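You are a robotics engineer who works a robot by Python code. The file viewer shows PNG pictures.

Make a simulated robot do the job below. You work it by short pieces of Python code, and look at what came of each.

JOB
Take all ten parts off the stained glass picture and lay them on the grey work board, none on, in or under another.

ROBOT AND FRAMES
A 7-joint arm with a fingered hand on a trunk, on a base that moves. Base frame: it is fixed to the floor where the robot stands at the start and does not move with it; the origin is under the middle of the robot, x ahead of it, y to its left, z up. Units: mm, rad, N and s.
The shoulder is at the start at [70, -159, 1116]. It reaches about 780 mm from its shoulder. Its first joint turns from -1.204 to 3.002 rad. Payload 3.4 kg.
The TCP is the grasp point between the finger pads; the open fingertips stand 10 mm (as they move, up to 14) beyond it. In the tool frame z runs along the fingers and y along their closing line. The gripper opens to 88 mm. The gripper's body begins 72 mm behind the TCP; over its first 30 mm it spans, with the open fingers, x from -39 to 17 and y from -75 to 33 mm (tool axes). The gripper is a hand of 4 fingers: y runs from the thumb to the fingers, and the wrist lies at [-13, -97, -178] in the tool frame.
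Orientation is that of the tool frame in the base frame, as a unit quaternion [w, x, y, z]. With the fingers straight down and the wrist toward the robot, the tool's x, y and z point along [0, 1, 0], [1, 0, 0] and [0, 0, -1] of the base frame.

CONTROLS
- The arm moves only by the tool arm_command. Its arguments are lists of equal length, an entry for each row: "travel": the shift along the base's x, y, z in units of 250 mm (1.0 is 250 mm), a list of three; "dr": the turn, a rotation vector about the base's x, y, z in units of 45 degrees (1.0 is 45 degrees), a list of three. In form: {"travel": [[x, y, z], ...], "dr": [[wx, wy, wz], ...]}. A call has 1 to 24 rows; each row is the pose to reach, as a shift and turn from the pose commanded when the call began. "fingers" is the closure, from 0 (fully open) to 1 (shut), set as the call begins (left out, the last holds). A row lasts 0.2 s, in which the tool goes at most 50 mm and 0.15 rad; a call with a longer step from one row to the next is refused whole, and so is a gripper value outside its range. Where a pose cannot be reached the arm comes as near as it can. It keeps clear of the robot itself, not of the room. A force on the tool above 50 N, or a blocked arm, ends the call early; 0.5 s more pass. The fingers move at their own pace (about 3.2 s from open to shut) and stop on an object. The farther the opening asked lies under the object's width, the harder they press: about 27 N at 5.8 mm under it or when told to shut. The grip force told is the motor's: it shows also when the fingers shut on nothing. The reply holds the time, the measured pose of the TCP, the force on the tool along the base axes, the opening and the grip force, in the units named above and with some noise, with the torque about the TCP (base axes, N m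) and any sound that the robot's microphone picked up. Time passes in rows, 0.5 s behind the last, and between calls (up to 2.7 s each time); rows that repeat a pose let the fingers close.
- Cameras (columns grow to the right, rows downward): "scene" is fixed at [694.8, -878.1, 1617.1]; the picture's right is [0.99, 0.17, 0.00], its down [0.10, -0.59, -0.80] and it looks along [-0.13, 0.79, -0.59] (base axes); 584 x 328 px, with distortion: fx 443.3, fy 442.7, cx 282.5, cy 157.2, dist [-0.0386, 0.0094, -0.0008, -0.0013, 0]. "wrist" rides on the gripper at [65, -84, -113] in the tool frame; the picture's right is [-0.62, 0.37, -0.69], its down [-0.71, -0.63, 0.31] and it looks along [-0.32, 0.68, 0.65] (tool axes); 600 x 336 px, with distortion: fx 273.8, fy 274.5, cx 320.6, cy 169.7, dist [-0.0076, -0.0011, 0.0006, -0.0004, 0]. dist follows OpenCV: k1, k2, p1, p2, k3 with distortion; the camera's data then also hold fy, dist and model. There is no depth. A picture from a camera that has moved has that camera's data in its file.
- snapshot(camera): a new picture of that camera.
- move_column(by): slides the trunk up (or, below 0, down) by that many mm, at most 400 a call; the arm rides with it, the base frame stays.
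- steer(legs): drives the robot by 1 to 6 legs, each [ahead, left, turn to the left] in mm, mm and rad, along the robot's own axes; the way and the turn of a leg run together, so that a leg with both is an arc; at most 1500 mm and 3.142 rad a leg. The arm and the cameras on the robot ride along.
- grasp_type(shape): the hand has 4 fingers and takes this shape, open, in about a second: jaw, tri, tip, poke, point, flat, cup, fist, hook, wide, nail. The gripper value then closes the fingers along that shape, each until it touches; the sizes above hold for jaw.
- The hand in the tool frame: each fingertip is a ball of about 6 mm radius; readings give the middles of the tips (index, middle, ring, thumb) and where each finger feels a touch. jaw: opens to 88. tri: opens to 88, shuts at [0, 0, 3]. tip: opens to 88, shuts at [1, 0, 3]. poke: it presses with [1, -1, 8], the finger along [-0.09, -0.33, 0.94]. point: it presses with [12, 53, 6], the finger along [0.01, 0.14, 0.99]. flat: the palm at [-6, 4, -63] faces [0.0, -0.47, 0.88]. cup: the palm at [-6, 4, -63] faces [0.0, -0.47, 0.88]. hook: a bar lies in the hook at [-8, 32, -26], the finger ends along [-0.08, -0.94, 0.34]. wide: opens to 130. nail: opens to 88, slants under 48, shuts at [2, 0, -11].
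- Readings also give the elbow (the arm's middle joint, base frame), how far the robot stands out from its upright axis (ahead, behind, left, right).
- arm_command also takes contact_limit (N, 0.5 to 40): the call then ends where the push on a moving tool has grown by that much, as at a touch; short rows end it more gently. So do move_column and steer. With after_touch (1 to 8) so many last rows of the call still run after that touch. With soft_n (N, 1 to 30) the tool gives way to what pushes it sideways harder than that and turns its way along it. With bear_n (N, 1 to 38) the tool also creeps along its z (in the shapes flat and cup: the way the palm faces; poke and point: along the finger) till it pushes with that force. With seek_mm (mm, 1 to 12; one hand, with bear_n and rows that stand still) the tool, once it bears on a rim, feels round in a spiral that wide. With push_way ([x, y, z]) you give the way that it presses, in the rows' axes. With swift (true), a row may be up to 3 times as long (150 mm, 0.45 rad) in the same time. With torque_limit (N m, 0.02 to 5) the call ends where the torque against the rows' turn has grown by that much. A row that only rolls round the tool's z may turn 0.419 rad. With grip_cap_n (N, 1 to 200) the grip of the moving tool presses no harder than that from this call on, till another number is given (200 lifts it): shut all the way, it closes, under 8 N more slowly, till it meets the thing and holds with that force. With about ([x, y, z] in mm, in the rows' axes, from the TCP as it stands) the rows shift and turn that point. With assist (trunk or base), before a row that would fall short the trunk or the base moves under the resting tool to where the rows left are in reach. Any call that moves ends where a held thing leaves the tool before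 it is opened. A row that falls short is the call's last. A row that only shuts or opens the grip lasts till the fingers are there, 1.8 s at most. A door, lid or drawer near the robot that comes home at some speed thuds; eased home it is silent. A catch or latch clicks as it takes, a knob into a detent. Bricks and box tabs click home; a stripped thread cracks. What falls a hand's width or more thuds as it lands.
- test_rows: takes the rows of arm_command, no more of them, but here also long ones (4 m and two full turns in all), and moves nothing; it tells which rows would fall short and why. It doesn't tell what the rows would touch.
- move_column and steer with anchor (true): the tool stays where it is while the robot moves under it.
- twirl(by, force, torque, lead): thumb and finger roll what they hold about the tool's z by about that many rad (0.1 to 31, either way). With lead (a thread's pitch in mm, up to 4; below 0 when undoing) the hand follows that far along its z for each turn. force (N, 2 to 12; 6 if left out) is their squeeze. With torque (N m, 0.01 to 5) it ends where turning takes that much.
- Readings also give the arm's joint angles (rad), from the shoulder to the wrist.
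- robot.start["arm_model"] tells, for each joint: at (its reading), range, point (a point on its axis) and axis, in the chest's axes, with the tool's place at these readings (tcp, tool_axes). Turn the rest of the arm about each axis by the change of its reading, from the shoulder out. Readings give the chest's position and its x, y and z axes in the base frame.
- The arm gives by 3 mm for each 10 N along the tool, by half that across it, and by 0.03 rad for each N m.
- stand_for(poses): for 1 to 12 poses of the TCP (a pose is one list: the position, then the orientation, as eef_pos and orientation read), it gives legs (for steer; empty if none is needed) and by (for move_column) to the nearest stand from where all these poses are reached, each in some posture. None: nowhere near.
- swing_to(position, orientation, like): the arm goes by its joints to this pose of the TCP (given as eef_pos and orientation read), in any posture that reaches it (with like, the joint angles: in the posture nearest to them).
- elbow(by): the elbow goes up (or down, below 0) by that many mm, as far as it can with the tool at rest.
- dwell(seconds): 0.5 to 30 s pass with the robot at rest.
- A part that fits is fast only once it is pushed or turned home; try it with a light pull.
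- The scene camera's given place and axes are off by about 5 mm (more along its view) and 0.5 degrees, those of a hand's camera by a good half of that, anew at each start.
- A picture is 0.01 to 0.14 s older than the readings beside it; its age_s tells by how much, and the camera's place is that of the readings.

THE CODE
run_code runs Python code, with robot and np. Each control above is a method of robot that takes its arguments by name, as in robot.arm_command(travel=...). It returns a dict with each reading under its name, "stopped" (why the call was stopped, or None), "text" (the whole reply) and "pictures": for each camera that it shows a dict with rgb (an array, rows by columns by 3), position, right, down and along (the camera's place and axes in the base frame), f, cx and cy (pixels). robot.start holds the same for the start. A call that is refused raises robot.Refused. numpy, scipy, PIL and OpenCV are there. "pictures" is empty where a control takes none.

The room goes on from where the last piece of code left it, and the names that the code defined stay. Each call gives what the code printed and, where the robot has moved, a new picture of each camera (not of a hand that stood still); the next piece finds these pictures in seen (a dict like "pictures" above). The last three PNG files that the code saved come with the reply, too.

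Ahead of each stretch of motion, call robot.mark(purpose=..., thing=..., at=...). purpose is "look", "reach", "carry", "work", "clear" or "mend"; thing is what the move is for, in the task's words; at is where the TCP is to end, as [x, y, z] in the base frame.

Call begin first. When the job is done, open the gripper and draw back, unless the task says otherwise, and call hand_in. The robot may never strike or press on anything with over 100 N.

Request:
begin()

```text
The code runs in /workdir/runs/start0.
time_s: 0.0
eef_pos: [398.8, -455.9, 1124.9]
orientation: [-0.001, 0.707, 0.707, 0.0]
wrist_force: [0.3, 0.7, -0.7]
wrist_torque: [-0.04, -0.02, 0.0]
gripper_width: 87.8
grip_force: 0.1
shape: jaw
fingertips: [[4.9, 49.1, 2.6], [-9.2, 50.6, 3.5], [-23.0, 50.2, 0.2], [0.1, -49.8, 1.4]]
joint angles: [2.951, 0.19, -0.937, 1.658, 0.709, -0.93, -1.293]
elbow: [138.9, -234.4, 1379.6]
trunk travel left (down, up): [-739.0, 101.0]
robot x, y, heading: [0.6, 2.4, -0.001]
stands out: [461.0, 225.0, 223.0, 517.0]
chest position: [0.2, -1.2, 1116.4]
chest axes: [[1.0, 0.0, -0.0001], [0.0, 1.0, 0.0015], [0.0001, -0.0015, 1.0]]
at 0 s; pictures: scene, wrist
```

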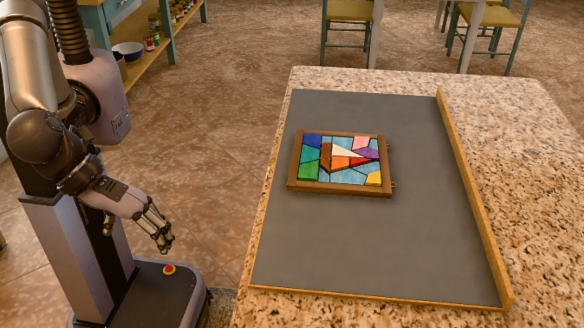

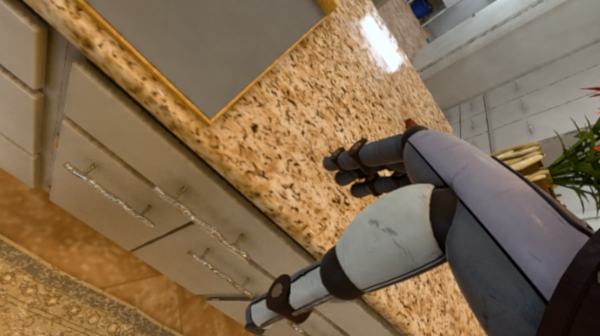

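```python
import cv2
from PIL import Image
s=robot.start
print(s.keys())
for k,v in s['pictures'].items():
    print(k,{a:b for a,b in v.items() if a!='rgb'})
print(s['arm_model'])
im=s['pictures']['scene']['rgb']
Image.fromarray(im[115:210,275:405]).resize((1300,950),Image.BICUBIC).save('a.png')
Image.fromarray(im).resize((1752,984),Image.BICUBIC).save('b.png')
```

```text
dict_keys(['stopped', 'text', 'time_s', 'eef_pos', 'orientation', 'wrist_force', 'wrist_torque', 'gripper_width', 'grip_force', 'shape', 'fingertips', 'joint angles', 'elbow', 'trunk travel left (down, up)', 'robot x, y, heading', 'stands out', 'chest position', 'chest axes', 'pictures', 'arm_model'])
scene {'position': array([ 694.8, -878.1, 1617.1]), 'right': array([0.986 , 0.1665, 0.    ]), 'down': array([ 0.099 , -0.5867, -0.8037]), 'along': array([-0.1338,  0.7925, -0.595 ]), 'f': 443.3, 'cx': 282.5, 'cy': 157.2, 'fy': 442.7, 'dist': array([-0.0386,  0.0094, -0.0008, -0.0013,  0.    ]), 'model': 'radial', 'age_s': 0.05}
wrist {'position': array([ 313.3, -391.6, 1238.8]), 'right': array([ 0.3701, -0.6202,  0.6917]), 'down': array([-0.63  , -0.7147, -0.3036]), 'along': array([ 0.6826, -0.3234, -0.6553]), 'f': 273.8, 'cx': 320.6, 'cy': 169.7, 'fy': 274.5, 'dist': array([-0.0076, -0.0011,  0.0006, -0.0004,  0.    ]), 'model': 'radial', 'age_s': 0.03}
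{'at': [2.95188, 0.19042, -0.93759, 1.65876, 0.70843, -0.93044, -1.29399], 'range': [[-1.15192, 2.96706], [-0.40143, 2.56563], [-2.56563, 2.56563], [0.03491, 2.51327], [-2.86234, 2.86234], [-2.00713, 2.00713], [-3.00197, 3.00197]], 'point': [[69.9, -90.5, 0.4], [69.9, -157.1, 0.5], [85.4, -172.9, 81.5], [137.4, -232.3, 262.9], [194.0, -311.9, 257.5], [300.1, -465.4, 189.2], [333.2, -465.5, 145.2]], 'axis': [[0.0, -1.0, 0.0015], [0.9821, -0.0003, -0.1885], [0.1851, -0.1878, 0.9646], [0.8128, 0.5809, -0.0429], [0.5339, -0.7724, -0.344], [-0.7688, -0.2741, -0.5777], [0.6012, -0.0021, -0.7991]], 'slides': [False, False, False, False, False, False, False], 'tcp': [396.9, -453.2, 11.2], 'tool_axes': [[0.0005, 1.0, -0.0023], [1.0, -0.0005, -0.0007], [-0.0007, -0.0023, -1.0]]}
at 0 s; pictures: a.png, b.png
```

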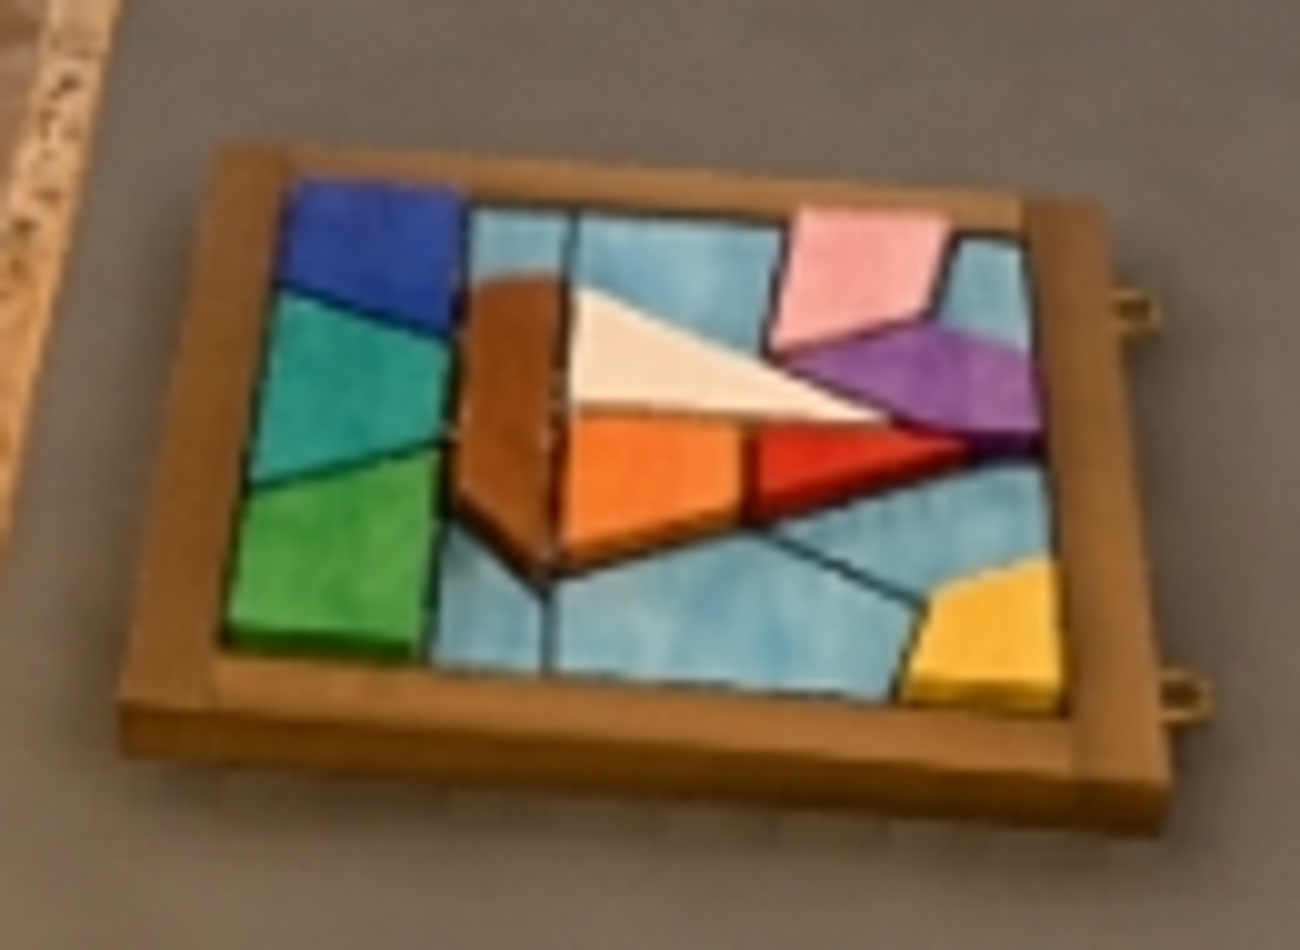

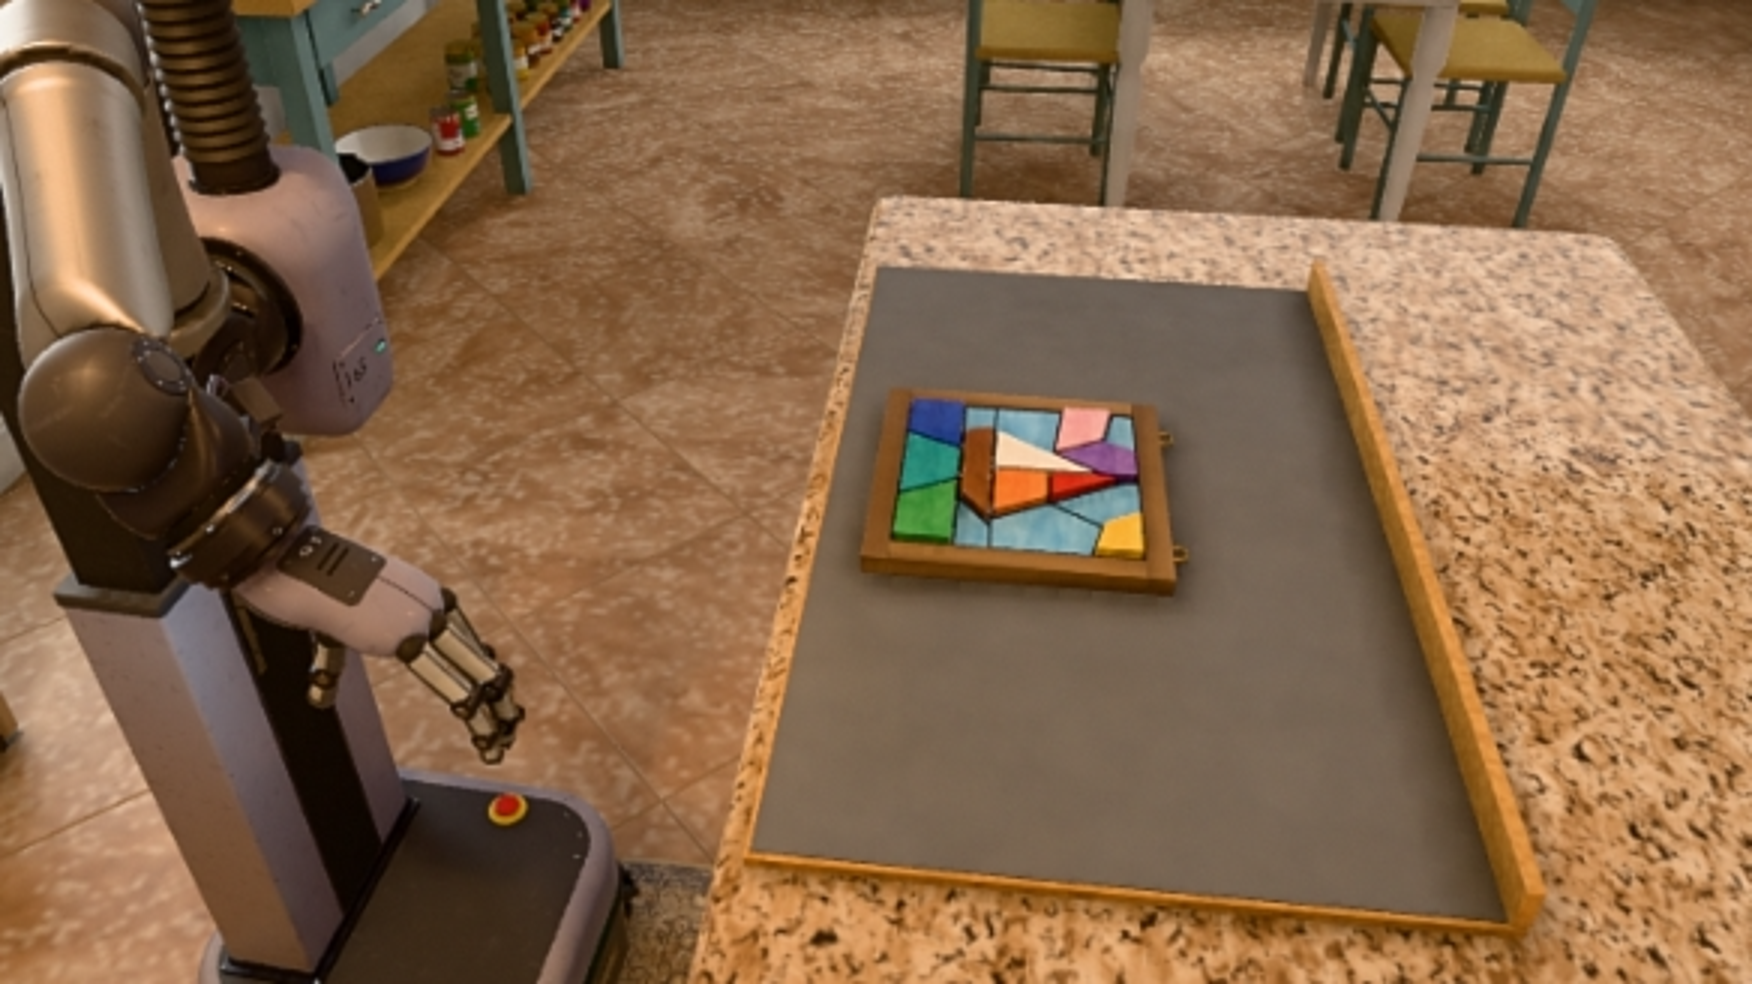

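```python
from scipy.spatial.transform import Rotation as Rot
def K(c): return np.array([[c['f'],0,c['cx']],[0,c['fy'],c['cy']],[0,0,1.]])
def Rc(c):
    M=np.array([c['right'],c['down'],c['along']],float)
    u,_,vt=np.linalg.svd(M); return u@vt
def ray(c,uv):
    p=cv2.undistortPoints(np.array(uv,float).reshape(-1,1,2),K(c),np.array(c['dist'])).reshape(-1,2)
    d=np.c_[p,np.ones(len(p))]@Rc(c)
    return d/np.linalg.norm(d,axis=1)[:,None]
def onz(c,uv,z):
    d=ray(c,uv); o=np.array(c['position'])
    return o+d*((z-o[2])/d[:,2])[:,None]
def proj(c,P):
    P=np.array(P,float).reshape(-1,3)
    q=(P-np.array(c['position']))@Rc(c).T
    return cv2.projectPoints(q,np.zeros(3),np.zeros(3),K(c),np.array(c['dist']))[0].reshape(-1,2)
def tri(obs):
    A=np.zeros((3,3));b=np.zeros(3)
    for c,uv in obs:
        d=ray(c,uv)[0];M=np.eye(3)-np.outer(d,d);A+=M;b+=M@np.array(c['position'])
    P=np.linalg.solve(A,b)
    return P,[np.round(proj(c,P)[0]-uv,1) for c,uv in obs]
def avg(cam,n=6):
    ims=[]
    for i in range(n):
        c=robot.snapshot(camera=cam)['pictures'][cam]; ims.append(c['rgb'].astype(float))
    c=dict(c); c['rgb']=np.clip(np.mean(ims,0)+.5,0,255).astype(np.uint8); return c
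def crop(c,x0,y0,x1,y1,s,name,grid=None):
    im=cv2.resize(c['rgb'][y0:y1,x0:x1],None,fx=s,fy=s,interpolation=cv2.INTER_CUBIC)
    if grid:
        for x in range(-(-x0//grid)*grid,x1,grid):
            X=int((x-x0+.5)*s); cv2.line(im,(X,0),(X,10),(255,255,255),1); cv2.putText(im,str(x),(X+2,22),0,.4,(255,255,255),1)
        for y in range(-(-y0//grid)*grid,y1,grid):
            Y=int((y-y0+.5)*s); cv2.line(im,(0,Y),(10,Y),(255,255,255),1); cv2.putText(im,str(y),(12,Y+4),0,.4,(255,255,255),1)
    Image.fromarray(im).save(name)
S0=avg('scene',8); W0=avg('wrist',4)
crop(S0,230,250,530,328,5,'a.png',10)
crop(W0,170,0,360,140,7,'b.png',10)
crop(S0,275,115,405,210,10,'c.png',10)
```

```text
at 0 s; pictures: a.png, b.png, c.png
```

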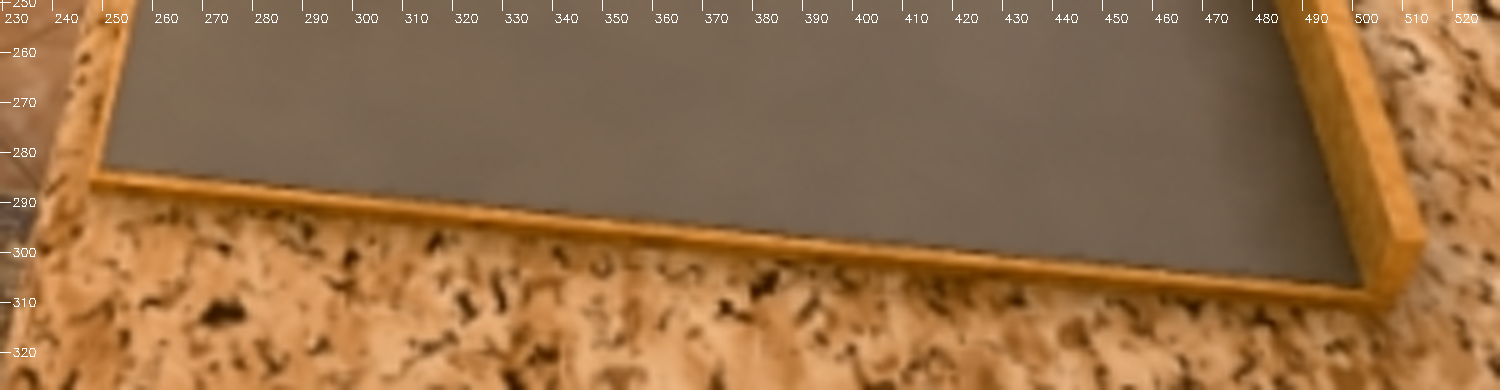

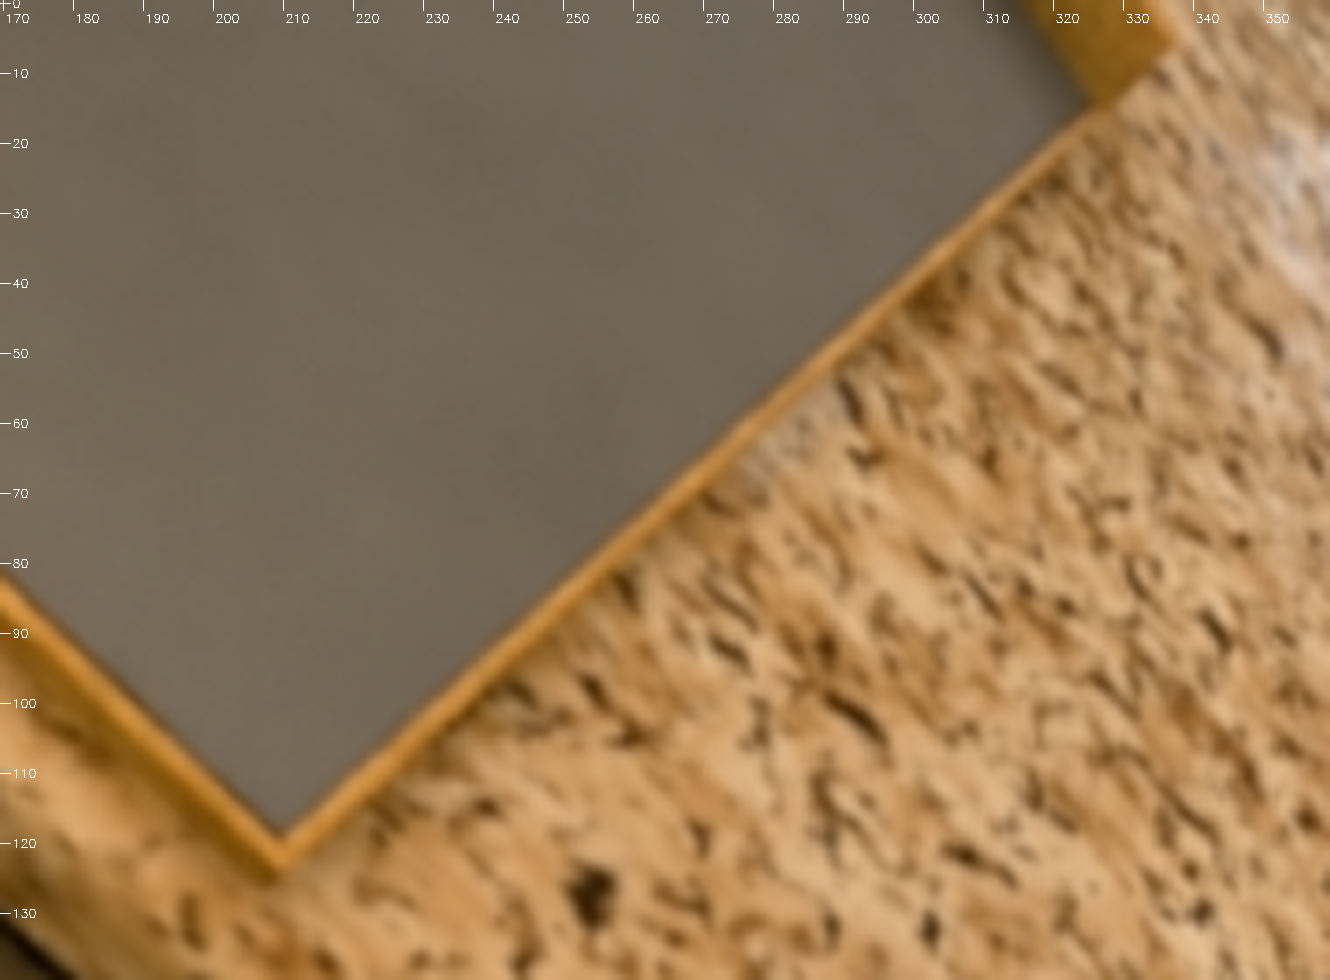

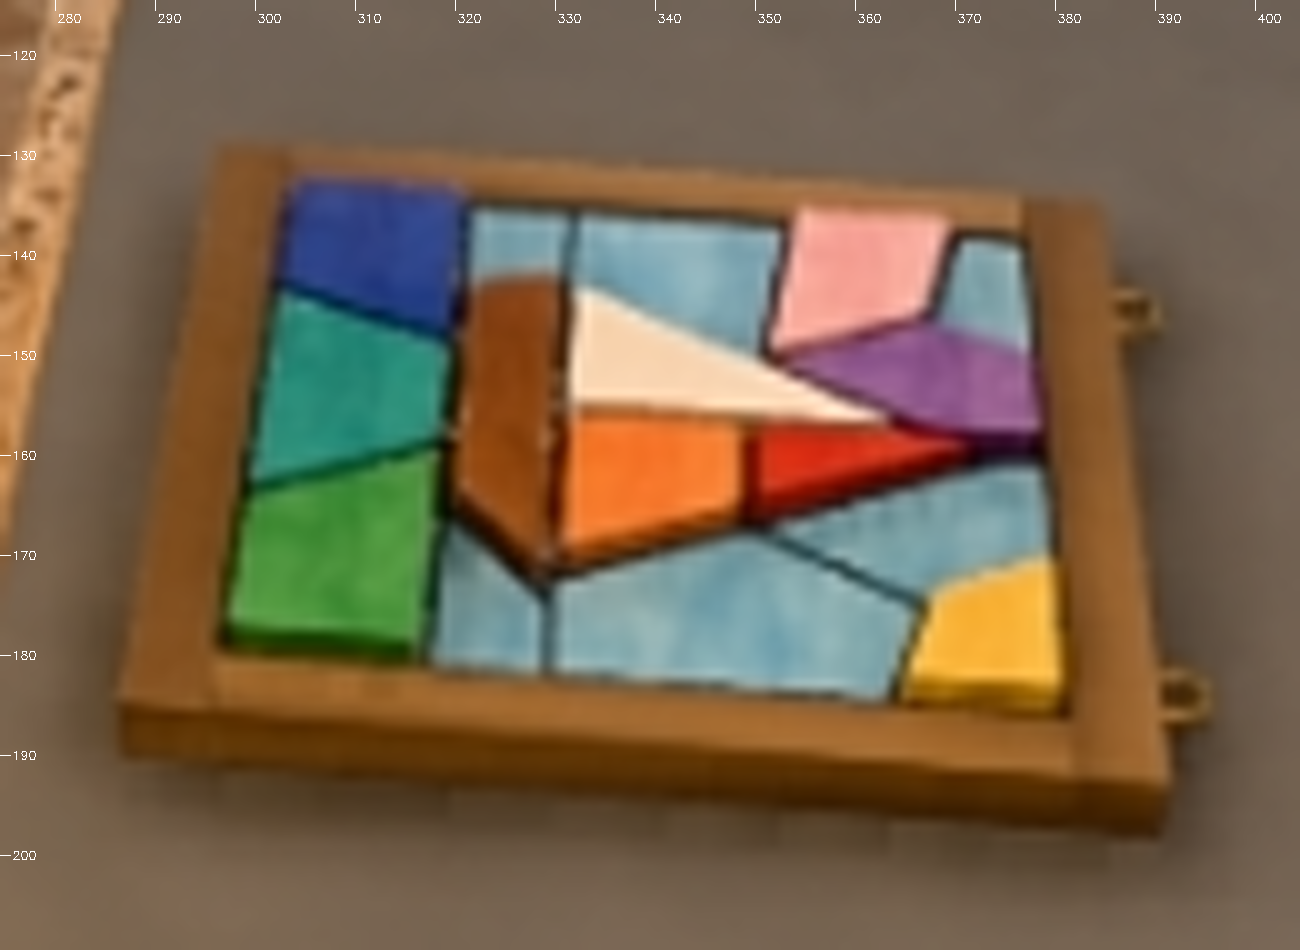

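```python
for a,b in [((250.2,283),(209.8,118.3)),((502,307),(325.3,14.2)),((274,312),(253.8,127.5))]:
    print(tri([(S0,a),(W0,b)]))
def ortho(c,z,x0,x1,y0,y1,s,name=None,grid=20):
    # image: right = +x, up = +y
    xs=np.arange(x0,x1,1/s); ys=np.arange(y1,y0,-1/s)
    X,Y=np.meshgrid(xs,ys); P=np.c_[X.ravel(),Y.ravel(),np.full(X.size,z)]
    q=(P-np.array(c['position']))@Rc(c).T
    x=q[:,0]/q[:,2];y=q[:,1]/q[:,2];k1,k2,p1,p2,k3=c['dist'];r2=x*x+y*y
    f=1+k1*r2+k2*r2*r2
    u=(x*f+2*p1*x*y+p2*(r2+2*x*x))*c['f']+c['cx']; v=(y*f+p1*(r2+2*y*y)+2*p2*x*y)*c['fy']+c['cy']
    bad=(q[:,2]<=0)|(r2>4); u[bad]=-10
    im=cv2.remap(c['rgb'],u.reshape(X.shape).astype(np.float32),v.reshape(X.shape).astype(np.float32),cv2.INTER_CUBIC)
    if grid:
        for x in range(int(-(-x0//grid)*grid),int(x1),grid):
            U=int((x-x0)*s); cv2.line(im,(U,0),(U,8),(255,255,255),1); cv2.putText(im,str(x),(U+2,20),0,.4,(255,255,255),1)
            for y in range(int(-(-y0//grid)*grid),int(y1),grid):
                cv2.circle(im,(U,int((y1-y)*s)),1,(255,255,255),-1)
        for y in range(int(-(-y0//grid)*grid),int(y1),grid):
            V=int((y1-y)*s); cv2.line(im,(0,V),(8,V),(255,255,255),1); cv2.putText(im,str(y),(10,V+4),0,.4,(255,255,255),1)
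    if name: Image.fromarray(im).save(name)
    return im
```

```text
(array([ 545.42262473, -367.97624408,  928.00243004]), [array([-0.8,  0.9]), array([-0.1, -1.7])])
(array([1008.91380852, -343.54455664,  926.32562785]), [array([-0. ,  0.1]), array([ 0. , -0.1])])
(array([ 599.86075721, -415.70112419,  917.80793414]), [array([-0.8,  1. ]), array([-0. , -1.5])])
at 0 s; pictures: none, as the robot has not moved
```

```python
ortho(S0,927,480,1100,-450,520,1.0,'a.png',50)
ortho(S0,953,540,840,-100,140,4,'b.png',20)
print(onz(S0,[(286.5,190),(390.5,198)],927), onz(S0,[(286.3,185),(391.3,192.8)],943))
```

```text
[[570.85605043 -86.8546579  927.        ]
 [814.88654735 -75.06220038 927.        ]] [[570.38883358 -87.47319278 943.        ]
 [814.402074   -75.04312969 943.        ]]
at 0 s; pictures: a.png, b.png
```

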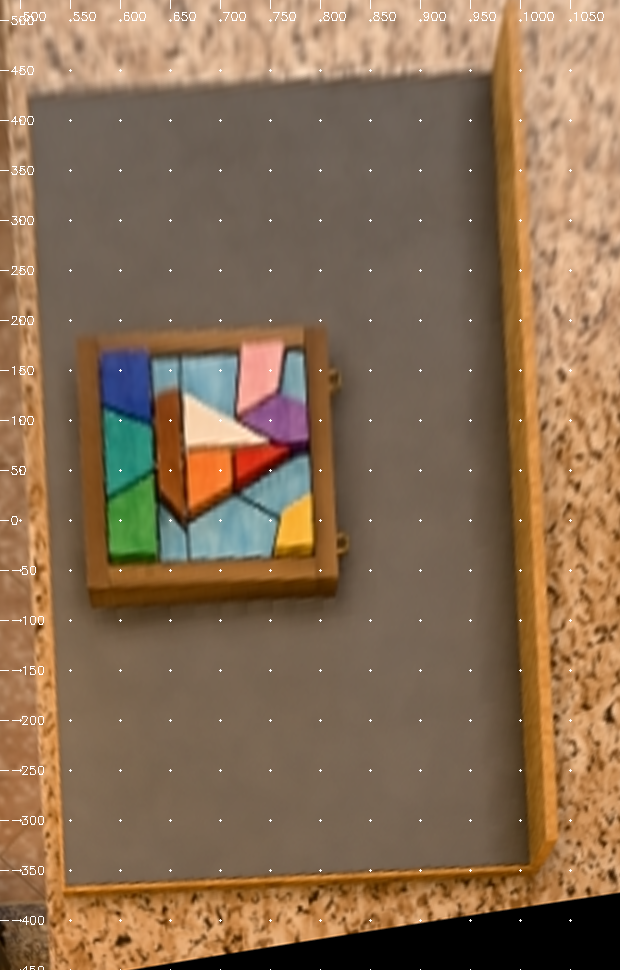

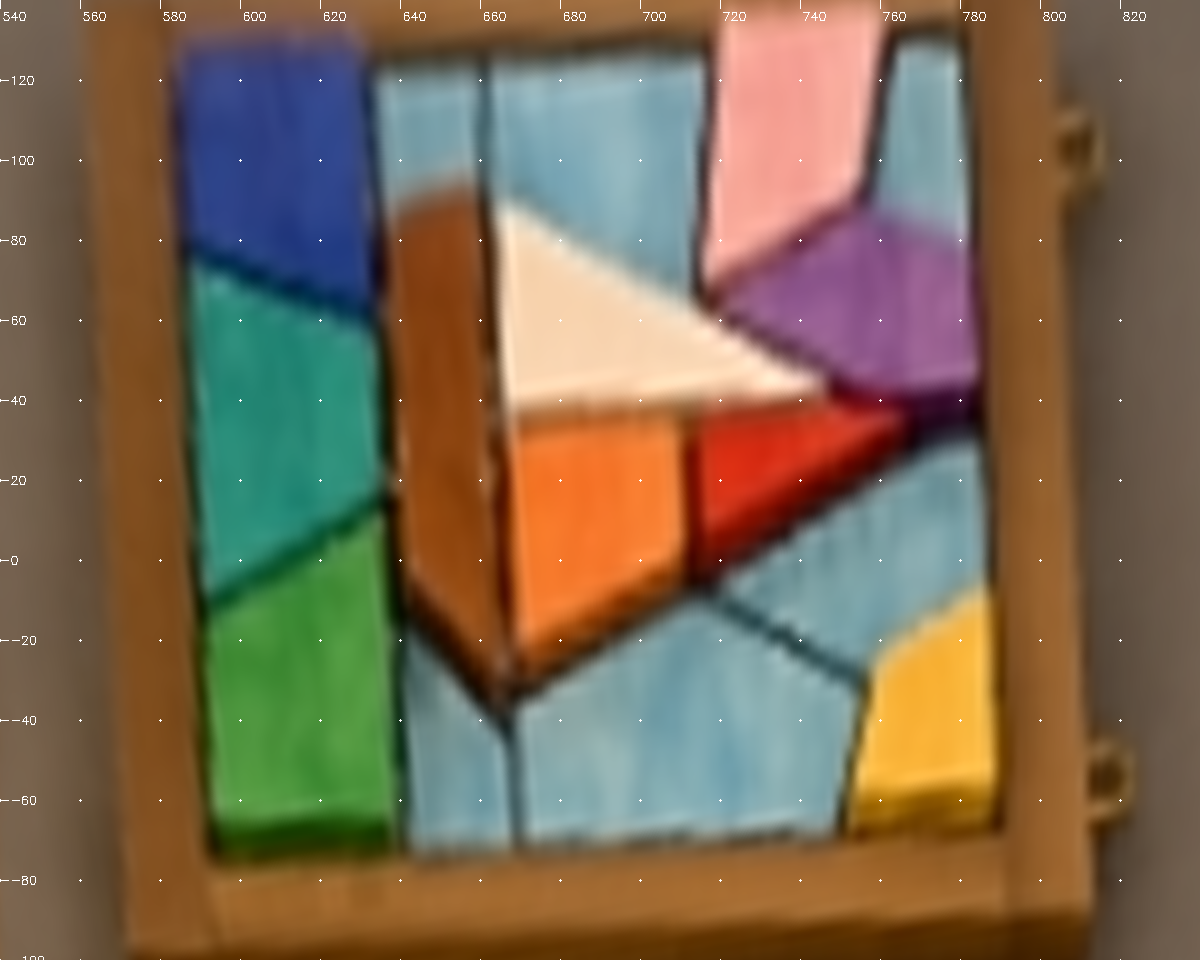

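```python
R0=np.array([[0,1,0],[1,0,0],[0,0,-1.]]).T
def Ryaw(deg): return Rot.from_euler('z',deg,degrees=True).as_matrix()@R0
def q_of(R):
    x,y,z,w=Rot.from_matrix(R).as_quat(); return [w,x,y,z]
def R_of(q): return Rot.from_quat([q[1],q[2],q[3],q[0]]).as_matrix()
poses=[[615,-35,955,3],[608,103,955,3],[738,108,955,-5],[772,-38,955,0],[768,62,955,85],[750,33,955,105],[690,55,955,75],[738,108,1020,-5],[600,-300,945,0],[780,-300,945,0],[780,-150,945,90],[600,-150,945,90]]
print(robot.stand_for(poses=[list(map(float,p[:3]))+q_of(Ryaw(p[3])) for p in poses]))
for z in (150,200,250,300): print(z,onz(S0,[(205,285),(190,268),(185,325)],z).round())
am=s['arm_model']
def fk(q):
    T=np.eye(4); pts=[]
    for i in range(7):
        a=np.array(am['axis'][i]);p=np.array(am['point'][i])
        pts.append(T[:3,:3]@p+T[:3,3])
        R=Rot.from_rotvec(a/np.linalg.norm(a)*(q[i]-am['at'][i])).as_matrix()
        M=np.eye(4);M[:3,:3]=R;M[:3,3]=p-R@p;T=T@M
    return T[:3,:3]@np.array(am['tcp'])+T[:3,3],T[:3,:3]@np.array(am['tool_axes']).T,pts
from scipy.optimize import least_squares
rng=np.array(am['range'])
def ik(P,R,chest,q0):
    mid=rng.mean(1);h=(rng[:,1]-rng[:,0])/2
    def f(q):
        p,r,_=fk(q)
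        return np.r_[p+chest-P,200*Rot.from_matrix(r@R.T).as_rotvec(),0.5*((q-mid)/h)**3]
    r=least_squares(f,np.clip(q0,rng[:,0]+.01,rng[:,1]-.01),bounds=(rng[:,0],rng[:,1]))
    return r.x,np.linalg.norm(r.fun[:6])
for ch in ([130,100,1116],[130,100,1200],[180,120,1200]):
    print(ch)
    for p in poses:
        q,e=ik(np.array(p[:3]),Ryaw(p[3]),np.array(ch),np.array(am['at']))
        print(p,q.round(2),round(e,1),(fk(q)[2][3]+ch).round())
```

```text
{'stopped': None, 'text': 'legs: [[150.0, -75.0, 0.0], [0.0, 0.0, 0.524]]\nby: 0.0', 'legs': [[150.0, -75.0, 0.0], [0.0, 0.0, 0.524]], 'by': 0.0, 'pictures': {}}
150 [[202. 173. 150.]
 [114. 245. 150.]
 [184. -13. 150.]]
200 [[219. 137. 200.]
 [134. 207. 200.]
 [201. -43. 200.]]
250 [[236. 101. 250.]
 [154. 169. 250.]
 [219. -72. 250.]]
300 [[ 253.   65.  300.]
 [ 174.  130.  300.]
 [ 236. -102.  300.]]
[130, 100, 1116]
[615, -35, 955, 3] [ 2.06  1.05  1.08  2.16  1.13  1.08 -1.95] 0.0 [ 348. -287. 1181.]
[608, 103, 955, 3] [ 2.09  0.54  1.09  2.06  1.18  1.12 -1.55] 0.0 [ 427. -178. 1230.]
[738, 108, 955, -5] [ 2.03  0.25  0.95  1.43 -1.7  -0.95  1.36] 0.0 [ 455. -104. 1225.]
[772, -38, 955, 0] [ 2.06  0.55  0.83  1.39 -1.57 -0.74  0.89] 0.0 [ 429. -186. 1217.]
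[768, 62, 955, 85] [ 1.69  0.12  1.03  0.36 -0.4  -1.35 -1.38] 0.0 [ 480.  -67. 1137.]
[750, 33, 955, 105] [ 1.7   0.    0.03  0.2   0.6  -1.64 -1.83] 9.1 [ 481.  -58. 1125.]
[690, 55, 955, 75] [ 1.91  0.61  1.09  1.38 -0.75 -0.88 -0.87] 0.0 [ 434. -198. 1185.]
[738, 108, 1020, -5] [ 2.11  0.27  1.04  1.39 -1.59 -1.05  1.23] 0.0 [ 444. -109. 1247.]
[600, -300, 945, 0] [ 2.41  0.12 -0.8   1.82  1.55 -0.76 -1.85] 0.0 [ 399. -110. 1308.]
[780, -300, 945, 0] [ 1.88  0.84  0.88  0.83 -0.99 -0.75 -0.18] 0.0 [ 399. -251. 1162.]
[780, -150, 945, 90] [ 1.69  0.31 -0.06  0.2   0.64 -1.57 -1.89] 33.6 [ 467. -144. 1121.]
[600, -150, 945, 90] [ 1.99  1.17  1.03  1.52 -0.76 -1.28 -1.41] 0.0 [ 327. -305. 1158.]
[130, 100, 1200]
[615, -35, 955, 3] [ 1.99  0.96  0.85  2.14  0.87  0.91 -1.72] 0.0 [ 370. -274. 1256.]
[608, 103, 955, 3] [ 1.95  0.46  0.94  2.03  0.94  1.03 -1.35] 0.0 [ 449. -159. 1282.]
[738, 108, 955, -5] [ 1.78  0.28  1.04  1.4   1.16  0.96 -1.68] 0.0 [ 473. -110. 1244.]
[772, -38, 955, 0] [ 2.    0.41  0.57  1.36 -1.6  -0.47  1.08] 0.0 [ 449. -155. 1288.]
[768, 62, 955, 85] [ 1.55 -0.01  0.3   0.2   0.35 -1.3  -1.58] 1.3 [ 479.  -47. 1168.]
[750, 33, 955, 105] [ 1.56  0.01  0.09  0.2   0.53 -1.51 -1.91] 11.6 [ 479.  -57. 1169.]
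[690, 55, 955, 75] [ 1.77  0.58  1.02  1.35 -0.72 -0.73 -0.99] 0.0 [ 445. -190. 1235.]
[738, 108, 1020, -5] [ 2.01  0.24  0.93  1.43 -1.74 -0.92  1.39] 0.0 [ 458. -102. 1302.]
[600, -300, 945, 0] [ 2.62  0.85 -0.34  1.78  0.49 -0.06 -1.38] 0.0 [ 312. -273. 1342.]
[780, -300, 945, 0] [ 1.73  0.78  0.76  0.76 -0.75 -0.57 -0.32] 0.0 [ 414. -239. 1214.]
[780, -150, 945, 90] [ 1.55  0.31  0.02  0.2   0.6  -1.45 -1.97] 36.8 [ 466. -142. 1166.]
[600, -150, 945, 90] [ 1.82  1.13  0.98  1.48 -0.73 -1.11 -1.56] 0.0 [ 341. -300. 1220.]
[180, 120, 1200]
[615, -35, 955, 3] [ 1.96  1.18  0.89  2.33  0.78  1.01 -1.77] 0.0 [ 373. -288. 1232.]
[608, 103, 955, 3] [ 2.01  0.54  0.89  2.26  0.86  1.1  -1.23] 0.0 [ 486. -161. 1291.]
[738, 108, 955, -5] [ 1.89  0.39  0.96  1.7   1.08  0.98 -1.49] 0.0 [ 509. -122. 1268.]
[772, -38, 955, 0] [ 2.03  0.66  0.69  1.65  1.2   0.61 -1.88] 0.0 [ 468. -194. 1284.]
[768, 62, 955, 85] [ 1.71  0.45  1.02  1.02 -0.52 -0.97 -1.33] 0.0 [ 512. -138. 1221.]
[750, 33, 955, 105] [ 1.69  0.42  0.99  0.88 -0.44 -1.26 -1.71] 0.0 [ 515. -130. 1216.]
[690, 55, 955, 75] [ 1.81  0.77  1.02  1.64 -0.91 -0.67 -0.84] 0.0 [ 465. -215. 1238.]
[738, 108, 1020, -5] [ 2.09  0.37  0.91  1.73 -1.85 -0.96  1.56] 0.0 [ 491. -118. 1319.]
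[600, -300, 945, 0] [ 2.19  0.22 -0.84  1.89  1.87 -0.9  -2.22] 0.0 [ 480. -117. 1341.]
[780, -300, 945, 0] [ 1.97  0.93  0.51  1.09 -0.76 -0.44 -0.28] 0.0 [ 423. -254. 1247.]
[780, -150, 945, 90] [ 1.54  0.38  0.1   0.2   0.51 -1.57 -2.  ] 8.6 [ 510. -138. 1164.]
[600, -150, 945, 90] [ 1.83  1.34  1.02  1.67 -0.86 -1.15 -1.51] 0.0 [ 338. -304. 1209.]
at 0 s; pictures: scene, wrist
```

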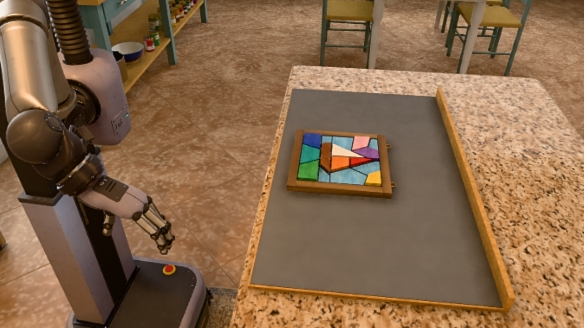

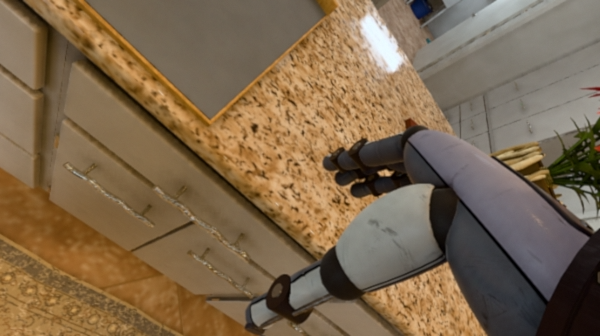

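```python
def ik2(P,R,st,q0,qh):
    Rz=Rot.from_euler('z',st[3]).as_matrix()
    Pl=Rz.T@(np.array(P)-np.array(st[:3])); Rl=Rz.T@R
    def f(q):
        p,r,_=fk(q)
        return np.r_[p-Pl,200*Rot.from_matrix(r@Rl.T).as_rotvec(),0.5*(q-qh)]
    r=least_squares(f,np.clip(q0,rng[:,0]+.01,rng[:,1]-.01),bounds=(rng[:,0],rng[:,1]))
    return r.x,np.linalg.norm(r.fun[:6])
poses=[[615,-35,955,3],[608,103,955,3],[738,108,955,-5],[772,-38,955,0],[768,62,955,85],[750,33,955,105],[690,55,955,75],[610,35,955,95],[650,-270,945,0],[830,-270,945,0],[600,-150,945,0],[600,-250,945,70],[600,250,945,3],[700,260,945,3]]
qh=np.array(am['at'])
for st in ([160,-60,1116,.524],[170,30,1116,.524],[170,60,1116,.35]):
    print(st)
    for p in poses:
        q,e=ik2(p[:3],Ryaw(p[3]),st,qh,qh); print(p,q.round(2),round(e,1))
# cabinet front from the wrist picture
print(onz(W0,[(20,0),(320,255)],917).round())
```

```text
[160, -60, 1116, 0.524]
[615, -35, 955, 3] [ 2.91 -0.02 -0.07  2.46  0.98  0.26 -0.61] 0.0
[608, 103, 955, 3] [ 2.77 -0.21  0.27  2.14  1.88  0.38 -1.17] 0.0
[738, 108, 955, -5] [ 2.44 -0.4  -0.18  1.64 -0.1  -0.35  0.92] 0.0
[772, -38, 955, 0] [ 2.44 -0.24 -0.5   1.84  1.24 -0.25 -0.73] 0.0
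[768, 62, 955, 85] [ 2.28  0.15 -0.23  1.3   0.9  -0.94 -1.76] 0.0
[750, 33, 955, 105] [ 2.25  0.22 -0.23  1.24  0.77 -1.17 -2.  ] 0.0
[690, 55, 955, 75] [ 2.57  0.22 -0.11  1.82  0.89 -0.55 -1.76] 0.0
[610, 35, 955, 95] [ 2.72  0.34 -0.08  2.04  0.68 -0.6  -1.93] 0.0
[650, -270, 945, 0] [ 2.55  0.04 -1.06  2.32  1.91 -0.7  -2.04] 0.0
[830, -270, 945, 0] [ 2.47  0.43 -0.71  1.54  1.01 -0.34 -1.11] 0.0
[600, -150, 945, 0] [ 2.87 -0.06 -0.57  2.51  2.3  -0.24 -2.23] 20.0
[600, -250, 945, 70] [ 2.97  0.44 -1.05  2.1   0.76 -0.9  -2.38] 0.0
[600, 250, 945, 3] [ 2.49 -0.4   0.41  1.58 -0.89 -0.67  1.73] 0.0
[700, 260, 945, 3] [ 2.25 -0.4   0.13  1.19 -0.59 -0.66  1.31] 0.0
[170, 30, 1116, 0.524]
[615, -35, 955, 3] [ 2.82 -0.25 -0.54  2.51  2.04 -0.34 -1.85] 14.7
[608, 103, 955, 3] [ 2.91 -0.26  0.06  2.42  1.19  0.15 -0.57] 0.0
[738, 108, 955, -5] [ 2.52 -0.4  -0.34  1.92  0.7  -0.19  0.03] 0.0
[772, -38, 955, 0] [ 2.64  0.16 -0.45  1.96  1.08 -0.04 -0.98] 0.0
[768, 62, 955, 85] [ 2.41  0.34 -0.3   1.46  0.76 -0.94 -1.89] 0.0
[750, 33, 955, 105] [ 2.39  0.4  -0.3   1.37  0.62 -1.18 -2.11] 0.0
[690, 55, 955, 75] [ 2.73  0.42 -0.28  1.94  0.7  -0.56 -1.83] 0.0
[610, 35, 955, 95] [ 2.91  0.49 -0.34  2.15  0.47 -0.66 -1.99] 0.0
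[650, -270, 945, 0] [ 2.97  0.41 -1.21  2.15  1.51 -0.43 -2.1 ] 0.0
[830, -270, 945, 0] [ 2.53  0.63 -0.83  1.4   0.91 -0.45 -1.18] 0.0
[600, -150, 945, 0] [ 2.68 -0.03 -1.04  2.51  1.91 -0.66 -2.12] 12.2
[600, -250, 945, 70] [ 2.97  0.57 -1.27  1.88  0.67 -1.1  -2.46] 0.0
[600, 250, 945, 3] [ 2.68 -0.27  0.4   1.99  1.98  0.51 -1.17] 0.0
[700, 260, 945, 3] [ 2.48 -0.4   0.04  1.65 -0.5  -0.36  1.25] 0.0
[170, 60, 1116, 0.35]
[615, -35, 955, 3] [ 2.97  0.08 -0.29  2.51  0.1   0.21 -0.11] 0.9
[608, 103, 955, 3] [ 2.91 -0.25  0.17  2.37  1.15  0.15 -0.6 ] 0.0
[738, 108, 955, -5] [ 2.55 -0.4  -0.18  1.85  0.39 -0.18  0.27] 0.0
[772, -38, 955, 0] [ 2.55  0.04 -0.36  1.87  1.15 -0.13 -1.02] 0.0
[768, 62, 955, 85] [ 2.31  0.2  -0.22  1.34  0.82 -1.02 -1.9 ] 0.0
[750, 33, 955, 105] [ 2.27  0.25 -0.23  1.24  0.68 -1.26 -2.13] 0.0
[690, 55, 955, 75] [ 2.62  0.3  -0.15  1.86  0.77 -0.65 -1.87] 0.0
[610, 35, 955, 95] [ 2.77  0.41 -0.18  2.07  0.52 -0.73 -2.04] 0.0
[650, -270, 945, 0] [ 2.97  0.47 -0.97  2.06  1.31 -0.31 -1.94] 0.0
[830, -270, 945, 0] [ 2.34  0.52 -0.68  1.27  0.95 -0.53 -1.14] 0.0
[600, -150, 945, 0] [ 2.55 -0.2  -0.93  2.5   1.99 -0.8  -2.09] 0.0
[600, -250, 945, 70] [ 2.97  0.64 -1.01  1.78  0.49 -1.05 -2.29] 0.0
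[600, 250, 945, 3] [ 2.69 -0.32  0.51  1.96  1.96  0.49 -1.21] 0.0
[700, 260, 945, 3] [ 2.49 -0.4   0.21  1.6  -0.69 -0.4   1.35] 0.0
[[ 487. -179.  917.]
 [ 522. -625.  917.]]
at 0 s; pictures: none, as the robot has not moved
```

```python
P0=np.array(s['eef_pos']);Rs=R_of(s['orientation'])
def test_at(st,poses):
    Rz=Rot.from_euler('z',st[3]).as_matrix();tr=[];dr=[]
    for p in poses:
        Pl=Rz.T@(np.array(p[:3])-np.array([st[0],st[1],st[2]])); Rl=Rz.T@Ryaw(p[3])
        tr.append(((Pl-P0)/250).tolist()); dr.append((Rot.from_matrix(Rl@Rs.T).as_rotvec()/(np.pi/4)).tolist())
    return robot.test_rows(travel=tr,dr=dr)['text']
tour=[[615,-35,1030,3],[615,-35,955,3],[640,-280,945,0],[608,103,955,3],[600,250,945,3],[738,108,955,-5],[700,260,945,3],[772,-38,955,0],[830,-200,945,0],[768,62,955,85],[740,-150,945,70],[750,33,955,105],[600,-250,945,70],[690,55,955,75],[600,-150,945,50],[610,35,955,95],[610,35,955,3],[620,-150,945,3]]
for st in ([140,-60,0,.45],[140,-60,80,.45],[160,0,0,.2],[160,0,80,.2],[120,-120,0,.6]):
    print(st,test_at(st,tour))
```

```text
[140, -60, 0, 0.45] would fall short: row 1, 2, 3, 4, 5, 6, 7, 8, 17, 18 (row 1: joint 2, 6 at its end (1 is at the shoulder); short by 144.0 mm and 0.192 rad; another posture of the arm reaches the last pose; with assist the robot looks for a place from which the rows are in reach)
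fingertips at the last pose, as now bent (base frame): [[438.0, -304.0, 944.0], [434.0, -317.0, 943.0], [428.0, -330.0, 946.0], [345.0, -270.0, 945.0]]
[140, -60, 80, 0.45] would fall short: row 1, 2, 4, 5, 6, 7, 8, 10, 11, 12, 13, 14, 15 (row 1: the arm would meet the robot's body; short by 42.0 mm and 0.052 rad; another posture of the arm reaches the last pose; with assist the robot looks for a place from which the rows are in reach)
fingertips at the last pose, as now bent (base frame): [[438.0, -304.0, 864.0], [434.0, -317.0, 863.0], [428.0, -330.0, 866.0], [345.0, -270.0, 865.0]]
[160, 0, 0, 0.2] would fall short: row 1, 2, 3, 4, 5, 6, 7, 8, 10, 11, 12, 13, 14, 15, 16, 17 (row 1: the arm would meet the robot's body; short by 203.0 mm and 0.087 rad; another posture of the arm reaches the last pose; with assist the robot looks for a place from which the rows are in reach)
fingertips at the last pose, as now bent (base frame): [[468.0, -240.0, 944.0], [467.0, -254.0, 943.0], [465.0, -268.0, 946.0], [370.0, -231.0, 945.0]]
[160, 0, 80, 0.2] would fall short: row 1, 2, 3, 4, 5, 6, 7, 8, 10, 11, 12, 13, 14, 15, 16, 17 (row 1: the arm would meet the robot's body; short by 179.0 mm and 0.07 rad; another posture of the arm reaches the last pose; with assist the robot looks for a place from which the rows are in reach)
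fingertips at the last pose, as now bent (base frame): [[468.0, -240.0, 864.0], [467.0, -254.0, 863.0], [465.0, -268.0, 866.0], [370.0, -231.0, 865.0]]
[120, -120, 0, 0.6] would fall short: row 1, 2, 3, 10, 11, 12, 13, 14, 15, 16, 17 (row 1: the arm would meet the robot's body; short by 123.0 mm and 0.244 rad; another posture of the arm reaches the last pose; with assist the robot looks for a place from which the rows are in reach)
fingertips at the last pose, as now bent (base frame): [[438.0, -328.0, 944.0], [432.0, -340.0, 943.0], [425.0, -352.0, 946.0], [351.0, -281.0, 945.0]]
at 0 s; pictures: scene, wrist
```

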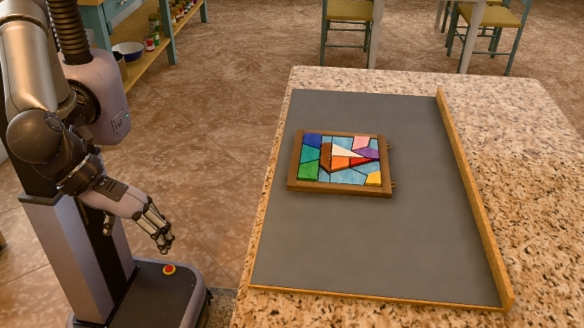

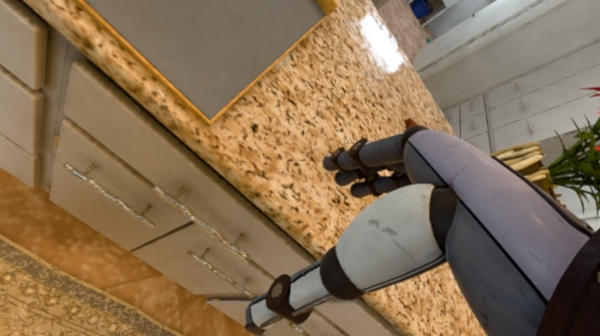

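```python
qh2=np.array([1.95,0.7,1.0,1.6,-1.2,-0.9,0])
for st in ([160,60,1116,.2],[150,20,1116,.35],[150,20,1196,.35]):
    print(st)
    for p in tour:
        q,e=ik2(p[:3],Ryaw(p[3]),st,qh2,qh2); Rz=Rot.from_euler('z',st[3]).as_matrix(); print(p,q.round(2),round(e,1),(Rz@fk(q)[2][3]+st[:3]).round())
for st in ([0,0,0,0],[90,150,0,0],[120,250,0,0],[180,250,0,0],[180,250,-80,0]):
    print(st,test_at(st,tour).split('\n')[0])
```

```text
[160, 60, 1116, 0.2]
[615, -35, 1030, 3] [ 2.31  1.28  1.14  2.34 -1.83 -1.39  1.21] 0.0 [ 396. -318. 1180.]
[615, -35, 955, 3] [ 2.1   1.31  1.08  2.4  -2.09 -1.28  1.32] 0.0 [ 401. -321. 1154.]
[640, -280, 945, 0] [ 1.94  1.89  1.3   2.01 -1.86 -1.09  0.37] 0.0 [ 259. -360. 1087.]
[608, 103, 955, 3] [ 2.06  0.7   1.13  2.23 -2.01 -1.32  1.75] 0.0 [ 496. -196. 1214.]
[600, 250, 945, 3] [ 2.08  0.11  1.11  1.82 -1.81 -1.24  1.9 ] 0.0 [ 507.  -36. 1243.]
[738, 108, 955, -5] [ 2.06  0.5   0.99  1.69 -1.86 -1.11  1.56] 0.0 [ 512. -144. 1223.]
[700, 260, 945, 3] [ 2.04  0.03  0.98  1.42 -1.68 -1.05  1.59] 0.0 [ 509.  -15. 1229.]
[772, -38, 955, 0] [ 2.07  0.93  0.96  1.72 -1.89 -0.97  1.12] 0.0 [ 469. -251. 1193.]
[830, -200, 945, 0] [ 2.06  1.05  0.84  1.29 -1.53 -0.76  0.46] 0.0 [ 451. -277. 1175.]
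[768, 62, 955, 85] [ 1.72  0.68  1.36  1.12 -0.88 -1.11 -1.  ] 0.0 [ 519. -184. 1146.]
[740, -150, 945, 70] [ 1.86  1.2   1.18  1.31 -0.88 -1.13 -1.08] 0.0 [ 431. -301. 1143.]
[750, 33, 955, 105] [ 1.69  0.67  1.4   1.01 -0.81 -1.38 -1.37] 0.0 [ 521. -181. 1139.]
[600, -250, 945, 70] [ 2.06  1.8   1.2   1.73 -1.09 -1.38 -1.1 ] 0.0 [ 287. -359. 1090.]
[690, 55, 955, 75] [ 1.91  0.95  1.18  1.71 -1.07 -0.85 -0.54] 0.0 [ 476. -253. 1168.]
[600, -150, 945, 50] [ 2.    1.8   1.23  2.14 -1.39 -1.07 -0.37] 0.0 [ 284. -359. 1092.]
[610, 35, 955, 95] [ 1.93  1.12  1.2   1.93 -0.98 -0.99 -0.84] 0.0 [ 446. -287. 1159.]
[610, 35, 955, 3] [ 2.07  1.    1.1   2.35 -2.07 -1.31  1.58] 0.0 [ 458. -265. 1189.]
[620, -150, 945, 3] [ 2.02  1.74  1.18  2.33 -2.04 -1.19  0.82] 0.0 [ 301. -358. 1098.]
[150, 20, 1116, 0.35]
[615, -35, 1030, 3] [ 2.3   1.35  1.17  2.36 -1.86 -1.5   1.29] 0.0 [ 429. -329. 1167.]
[615, -35, 955, 3] [ 2.1   1.38  1.08  2.42 -2.11 -1.38  1.39] 0.0 [ 430. -332. 1144.]
[640, -280, 945, 0] [ 1.9   2.05  1.38  2.11 -1.92 -1.14  0.45] 0.0 [ 267. -382. 1078.]
[608, 103, 955, 3] [ 2.09  0.75  1.09  2.21 -1.99 -1.36  1.81] 0.0 [ 516. -197. 1215.]
[600, 250, 945, 3] [ 2.1   0.15  1.04  1.75 -1.77 -1.23  1.92] 0.0 [ 510.  -35. 1245.]
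[738, 108, 955, -5] [ 2.08  0.58  0.94  1.68 -1.86 -1.15  1.6 ] 0.0 [ 526. -151. 1222.]
[700, 260, 945, 3] [ 2.03  0.09  0.92  1.36 -1.65 -1.06  1.6 ] 0.0 [ 513.  -17. 1227.]
[772, -38, 955, 0] [ 2.1   1.05  0.95  1.76 -1.95 -1.05  1.17] 0.0 [ 486. -270. 1183.]
[830, -200, 945, 0] [ 2.1   1.23  0.89  1.39 -1.71 -0.86  0.58] 0.0 [ 458. -308. 1159.]
[768, 62, 955, 85] [ 1.75  0.8   1.31  1.18 -0.9  -1.07 -0.93] 0.0 [ 531. -202. 1149.]
[740, -150, 945, 70] [ 1.97  1.36  1.11  1.42 -0.96 -1.11 -0.98] 0.0 [ 437. -328. 1137.]
[750, 33, 955, 105] [ 1.72  0.8   1.36  1.08 -0.81 -1.33 -1.31] 0.0 [ 532. -202. 1142.]
[600, -250, 945, 70] [ 2.01  1.98  1.31  1.84 -1.16 -1.39 -1.  ] 0.0 [ 291. -381. 1074.]
[690, 55, 955, 75] [ 1.97  1.05  1.11  1.74 -1.13 -0.83 -0.45] 0.0 [ 492. -267. 1168.]
[600, -150, 945, 50] [ 1.94  1.95  1.31  2.22 -1.47 -1.09 -0.27] 0.0 [ 298. -381. 1082.]
[610, 35, 955, 95] [ 1.99  1.22  1.14  1.97 -1.03 -0.97 -0.74] 0.0 [ 465. -302. 1155.]
[610, 35, 955, 3] [ 2.1   1.05  1.07  2.35 -2.07 -1.38  1.65] 0.0 [ 485. -270. 1186.]
[620, -150, 945, 3] [ 1.99  1.86  1.23  2.39 -2.09 -1.28  0.9 ] 0.0 [ 322. -378. 1086.]
[150, 20, 1196, 0.35]
[615, -35, 1030, 3] [ 2.09  1.39  1.08  2.42 -2.13 -1.37  1.4 ] 0.0 [ 431. -332. 1223.]
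[615, -35, 955, 3] [ 1.86  1.35  1.    2.39 -2.4  -1.24  1.53] 0.0 [ 441. -326. 1206.]
[640, -280, 945, 0] [ 1.83  2.05  1.15  2.07 -2.08 -0.89  0.53] 0.0 [ 266. -382. 1158.]
[608, 103, 955, 3] [ 1.78  0.75  1.12  2.19 -2.27 -1.38  1.88] 0.0 [ 535. -190. 1231.]
[600, 250, 945, 3] [ 1.82  0.17  1.08  1.72 -2.04 -1.29  2.  ] 0.0 [ 535.  -30. 1252.]
[738, 108, 955, -5] [ 1.84  0.59  1.    1.65 -2.08 -1.13  1.7 ] 0.0 [ 542. -148. 1247.]
[700, 260, 945, 3] [ 1.82  0.09  0.95  1.32 -1.88 -1.05  1.71] 0.0 [ 530.  -12. 1250.]
[772, -38, 955, 0] [ 1.86  1.04  1.    1.73 -2.14 -0.95  1.3 ] 0.0 [ 498. -265. 1228.]
[830, -200, 945, 0] [ 1.92  1.2   0.84  1.35 -1.76 -0.65  0.68] 0.0 [ 470. -299. 1221.]
[768, 62, 955, 85] [ 1.59  0.79  1.32  1.15 -0.9  -0.94 -1.02] 0.0 [ 535. -197. 1193.]
[740, -150, 945, 70] [ 1.76  1.33  1.09  1.38 -0.87 -0.92 -1.13] 0.0 [ 446. -322. 1201.]
[750, 33, 955, 105] [ 1.55  0.79  1.36  1.05 -0.82 -1.21 -1.42] 0.0 [ 535. -197. 1187.]
[600, -250, 945, 70] [ 1.92  1.97  1.12  1.8  -1.14 -1.16 -1.16] 0.0 [ 289. -381. 1156.]
[690, 55, 955, 75] [ 1.81  1.03  1.06  1.72 -1.18 -0.65 -0.5 ] 0.0 [ 502. -260. 1222.]
[600, -150, 945, 50] [ 1.8   1.92  1.13  2.18 -1.57 -0.81 -0.32] 0.0 [ 299. -382. 1168.]
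[610, 35, 955, 95] [ 1.82  1.19  1.07  1.94 -1.1  -0.78 -0.83] 0.0 [ 475. -295. 1215.]
[610, 35, 955, 3] [ 1.8   1.04  1.08  2.32 -2.36 -1.34  1.75] 0.0 [ 500. -263. 1221.]
[620, -150, 945, 3] [ 1.92  1.84  0.97  2.35 -2.36 -1.06  1.02] 0.0 [ 323. -378. 1164.]
Traceback (most recent call last):
  File "code8", line 8, in <module>
    print(st,test_at(st,tour).split('\n')[0])
             ~~~~~~~^^^^^^^^^
  File "code7", line 8, in test_at
    return robot.test_rows(travel=tr,dr=dr)['text']
           ~~~~~~~~~~~~~~~^^^^^^^^^^^^^^^^^
Refused: row 18 goes too far
at 0 s; pictures: scene, wrist
```

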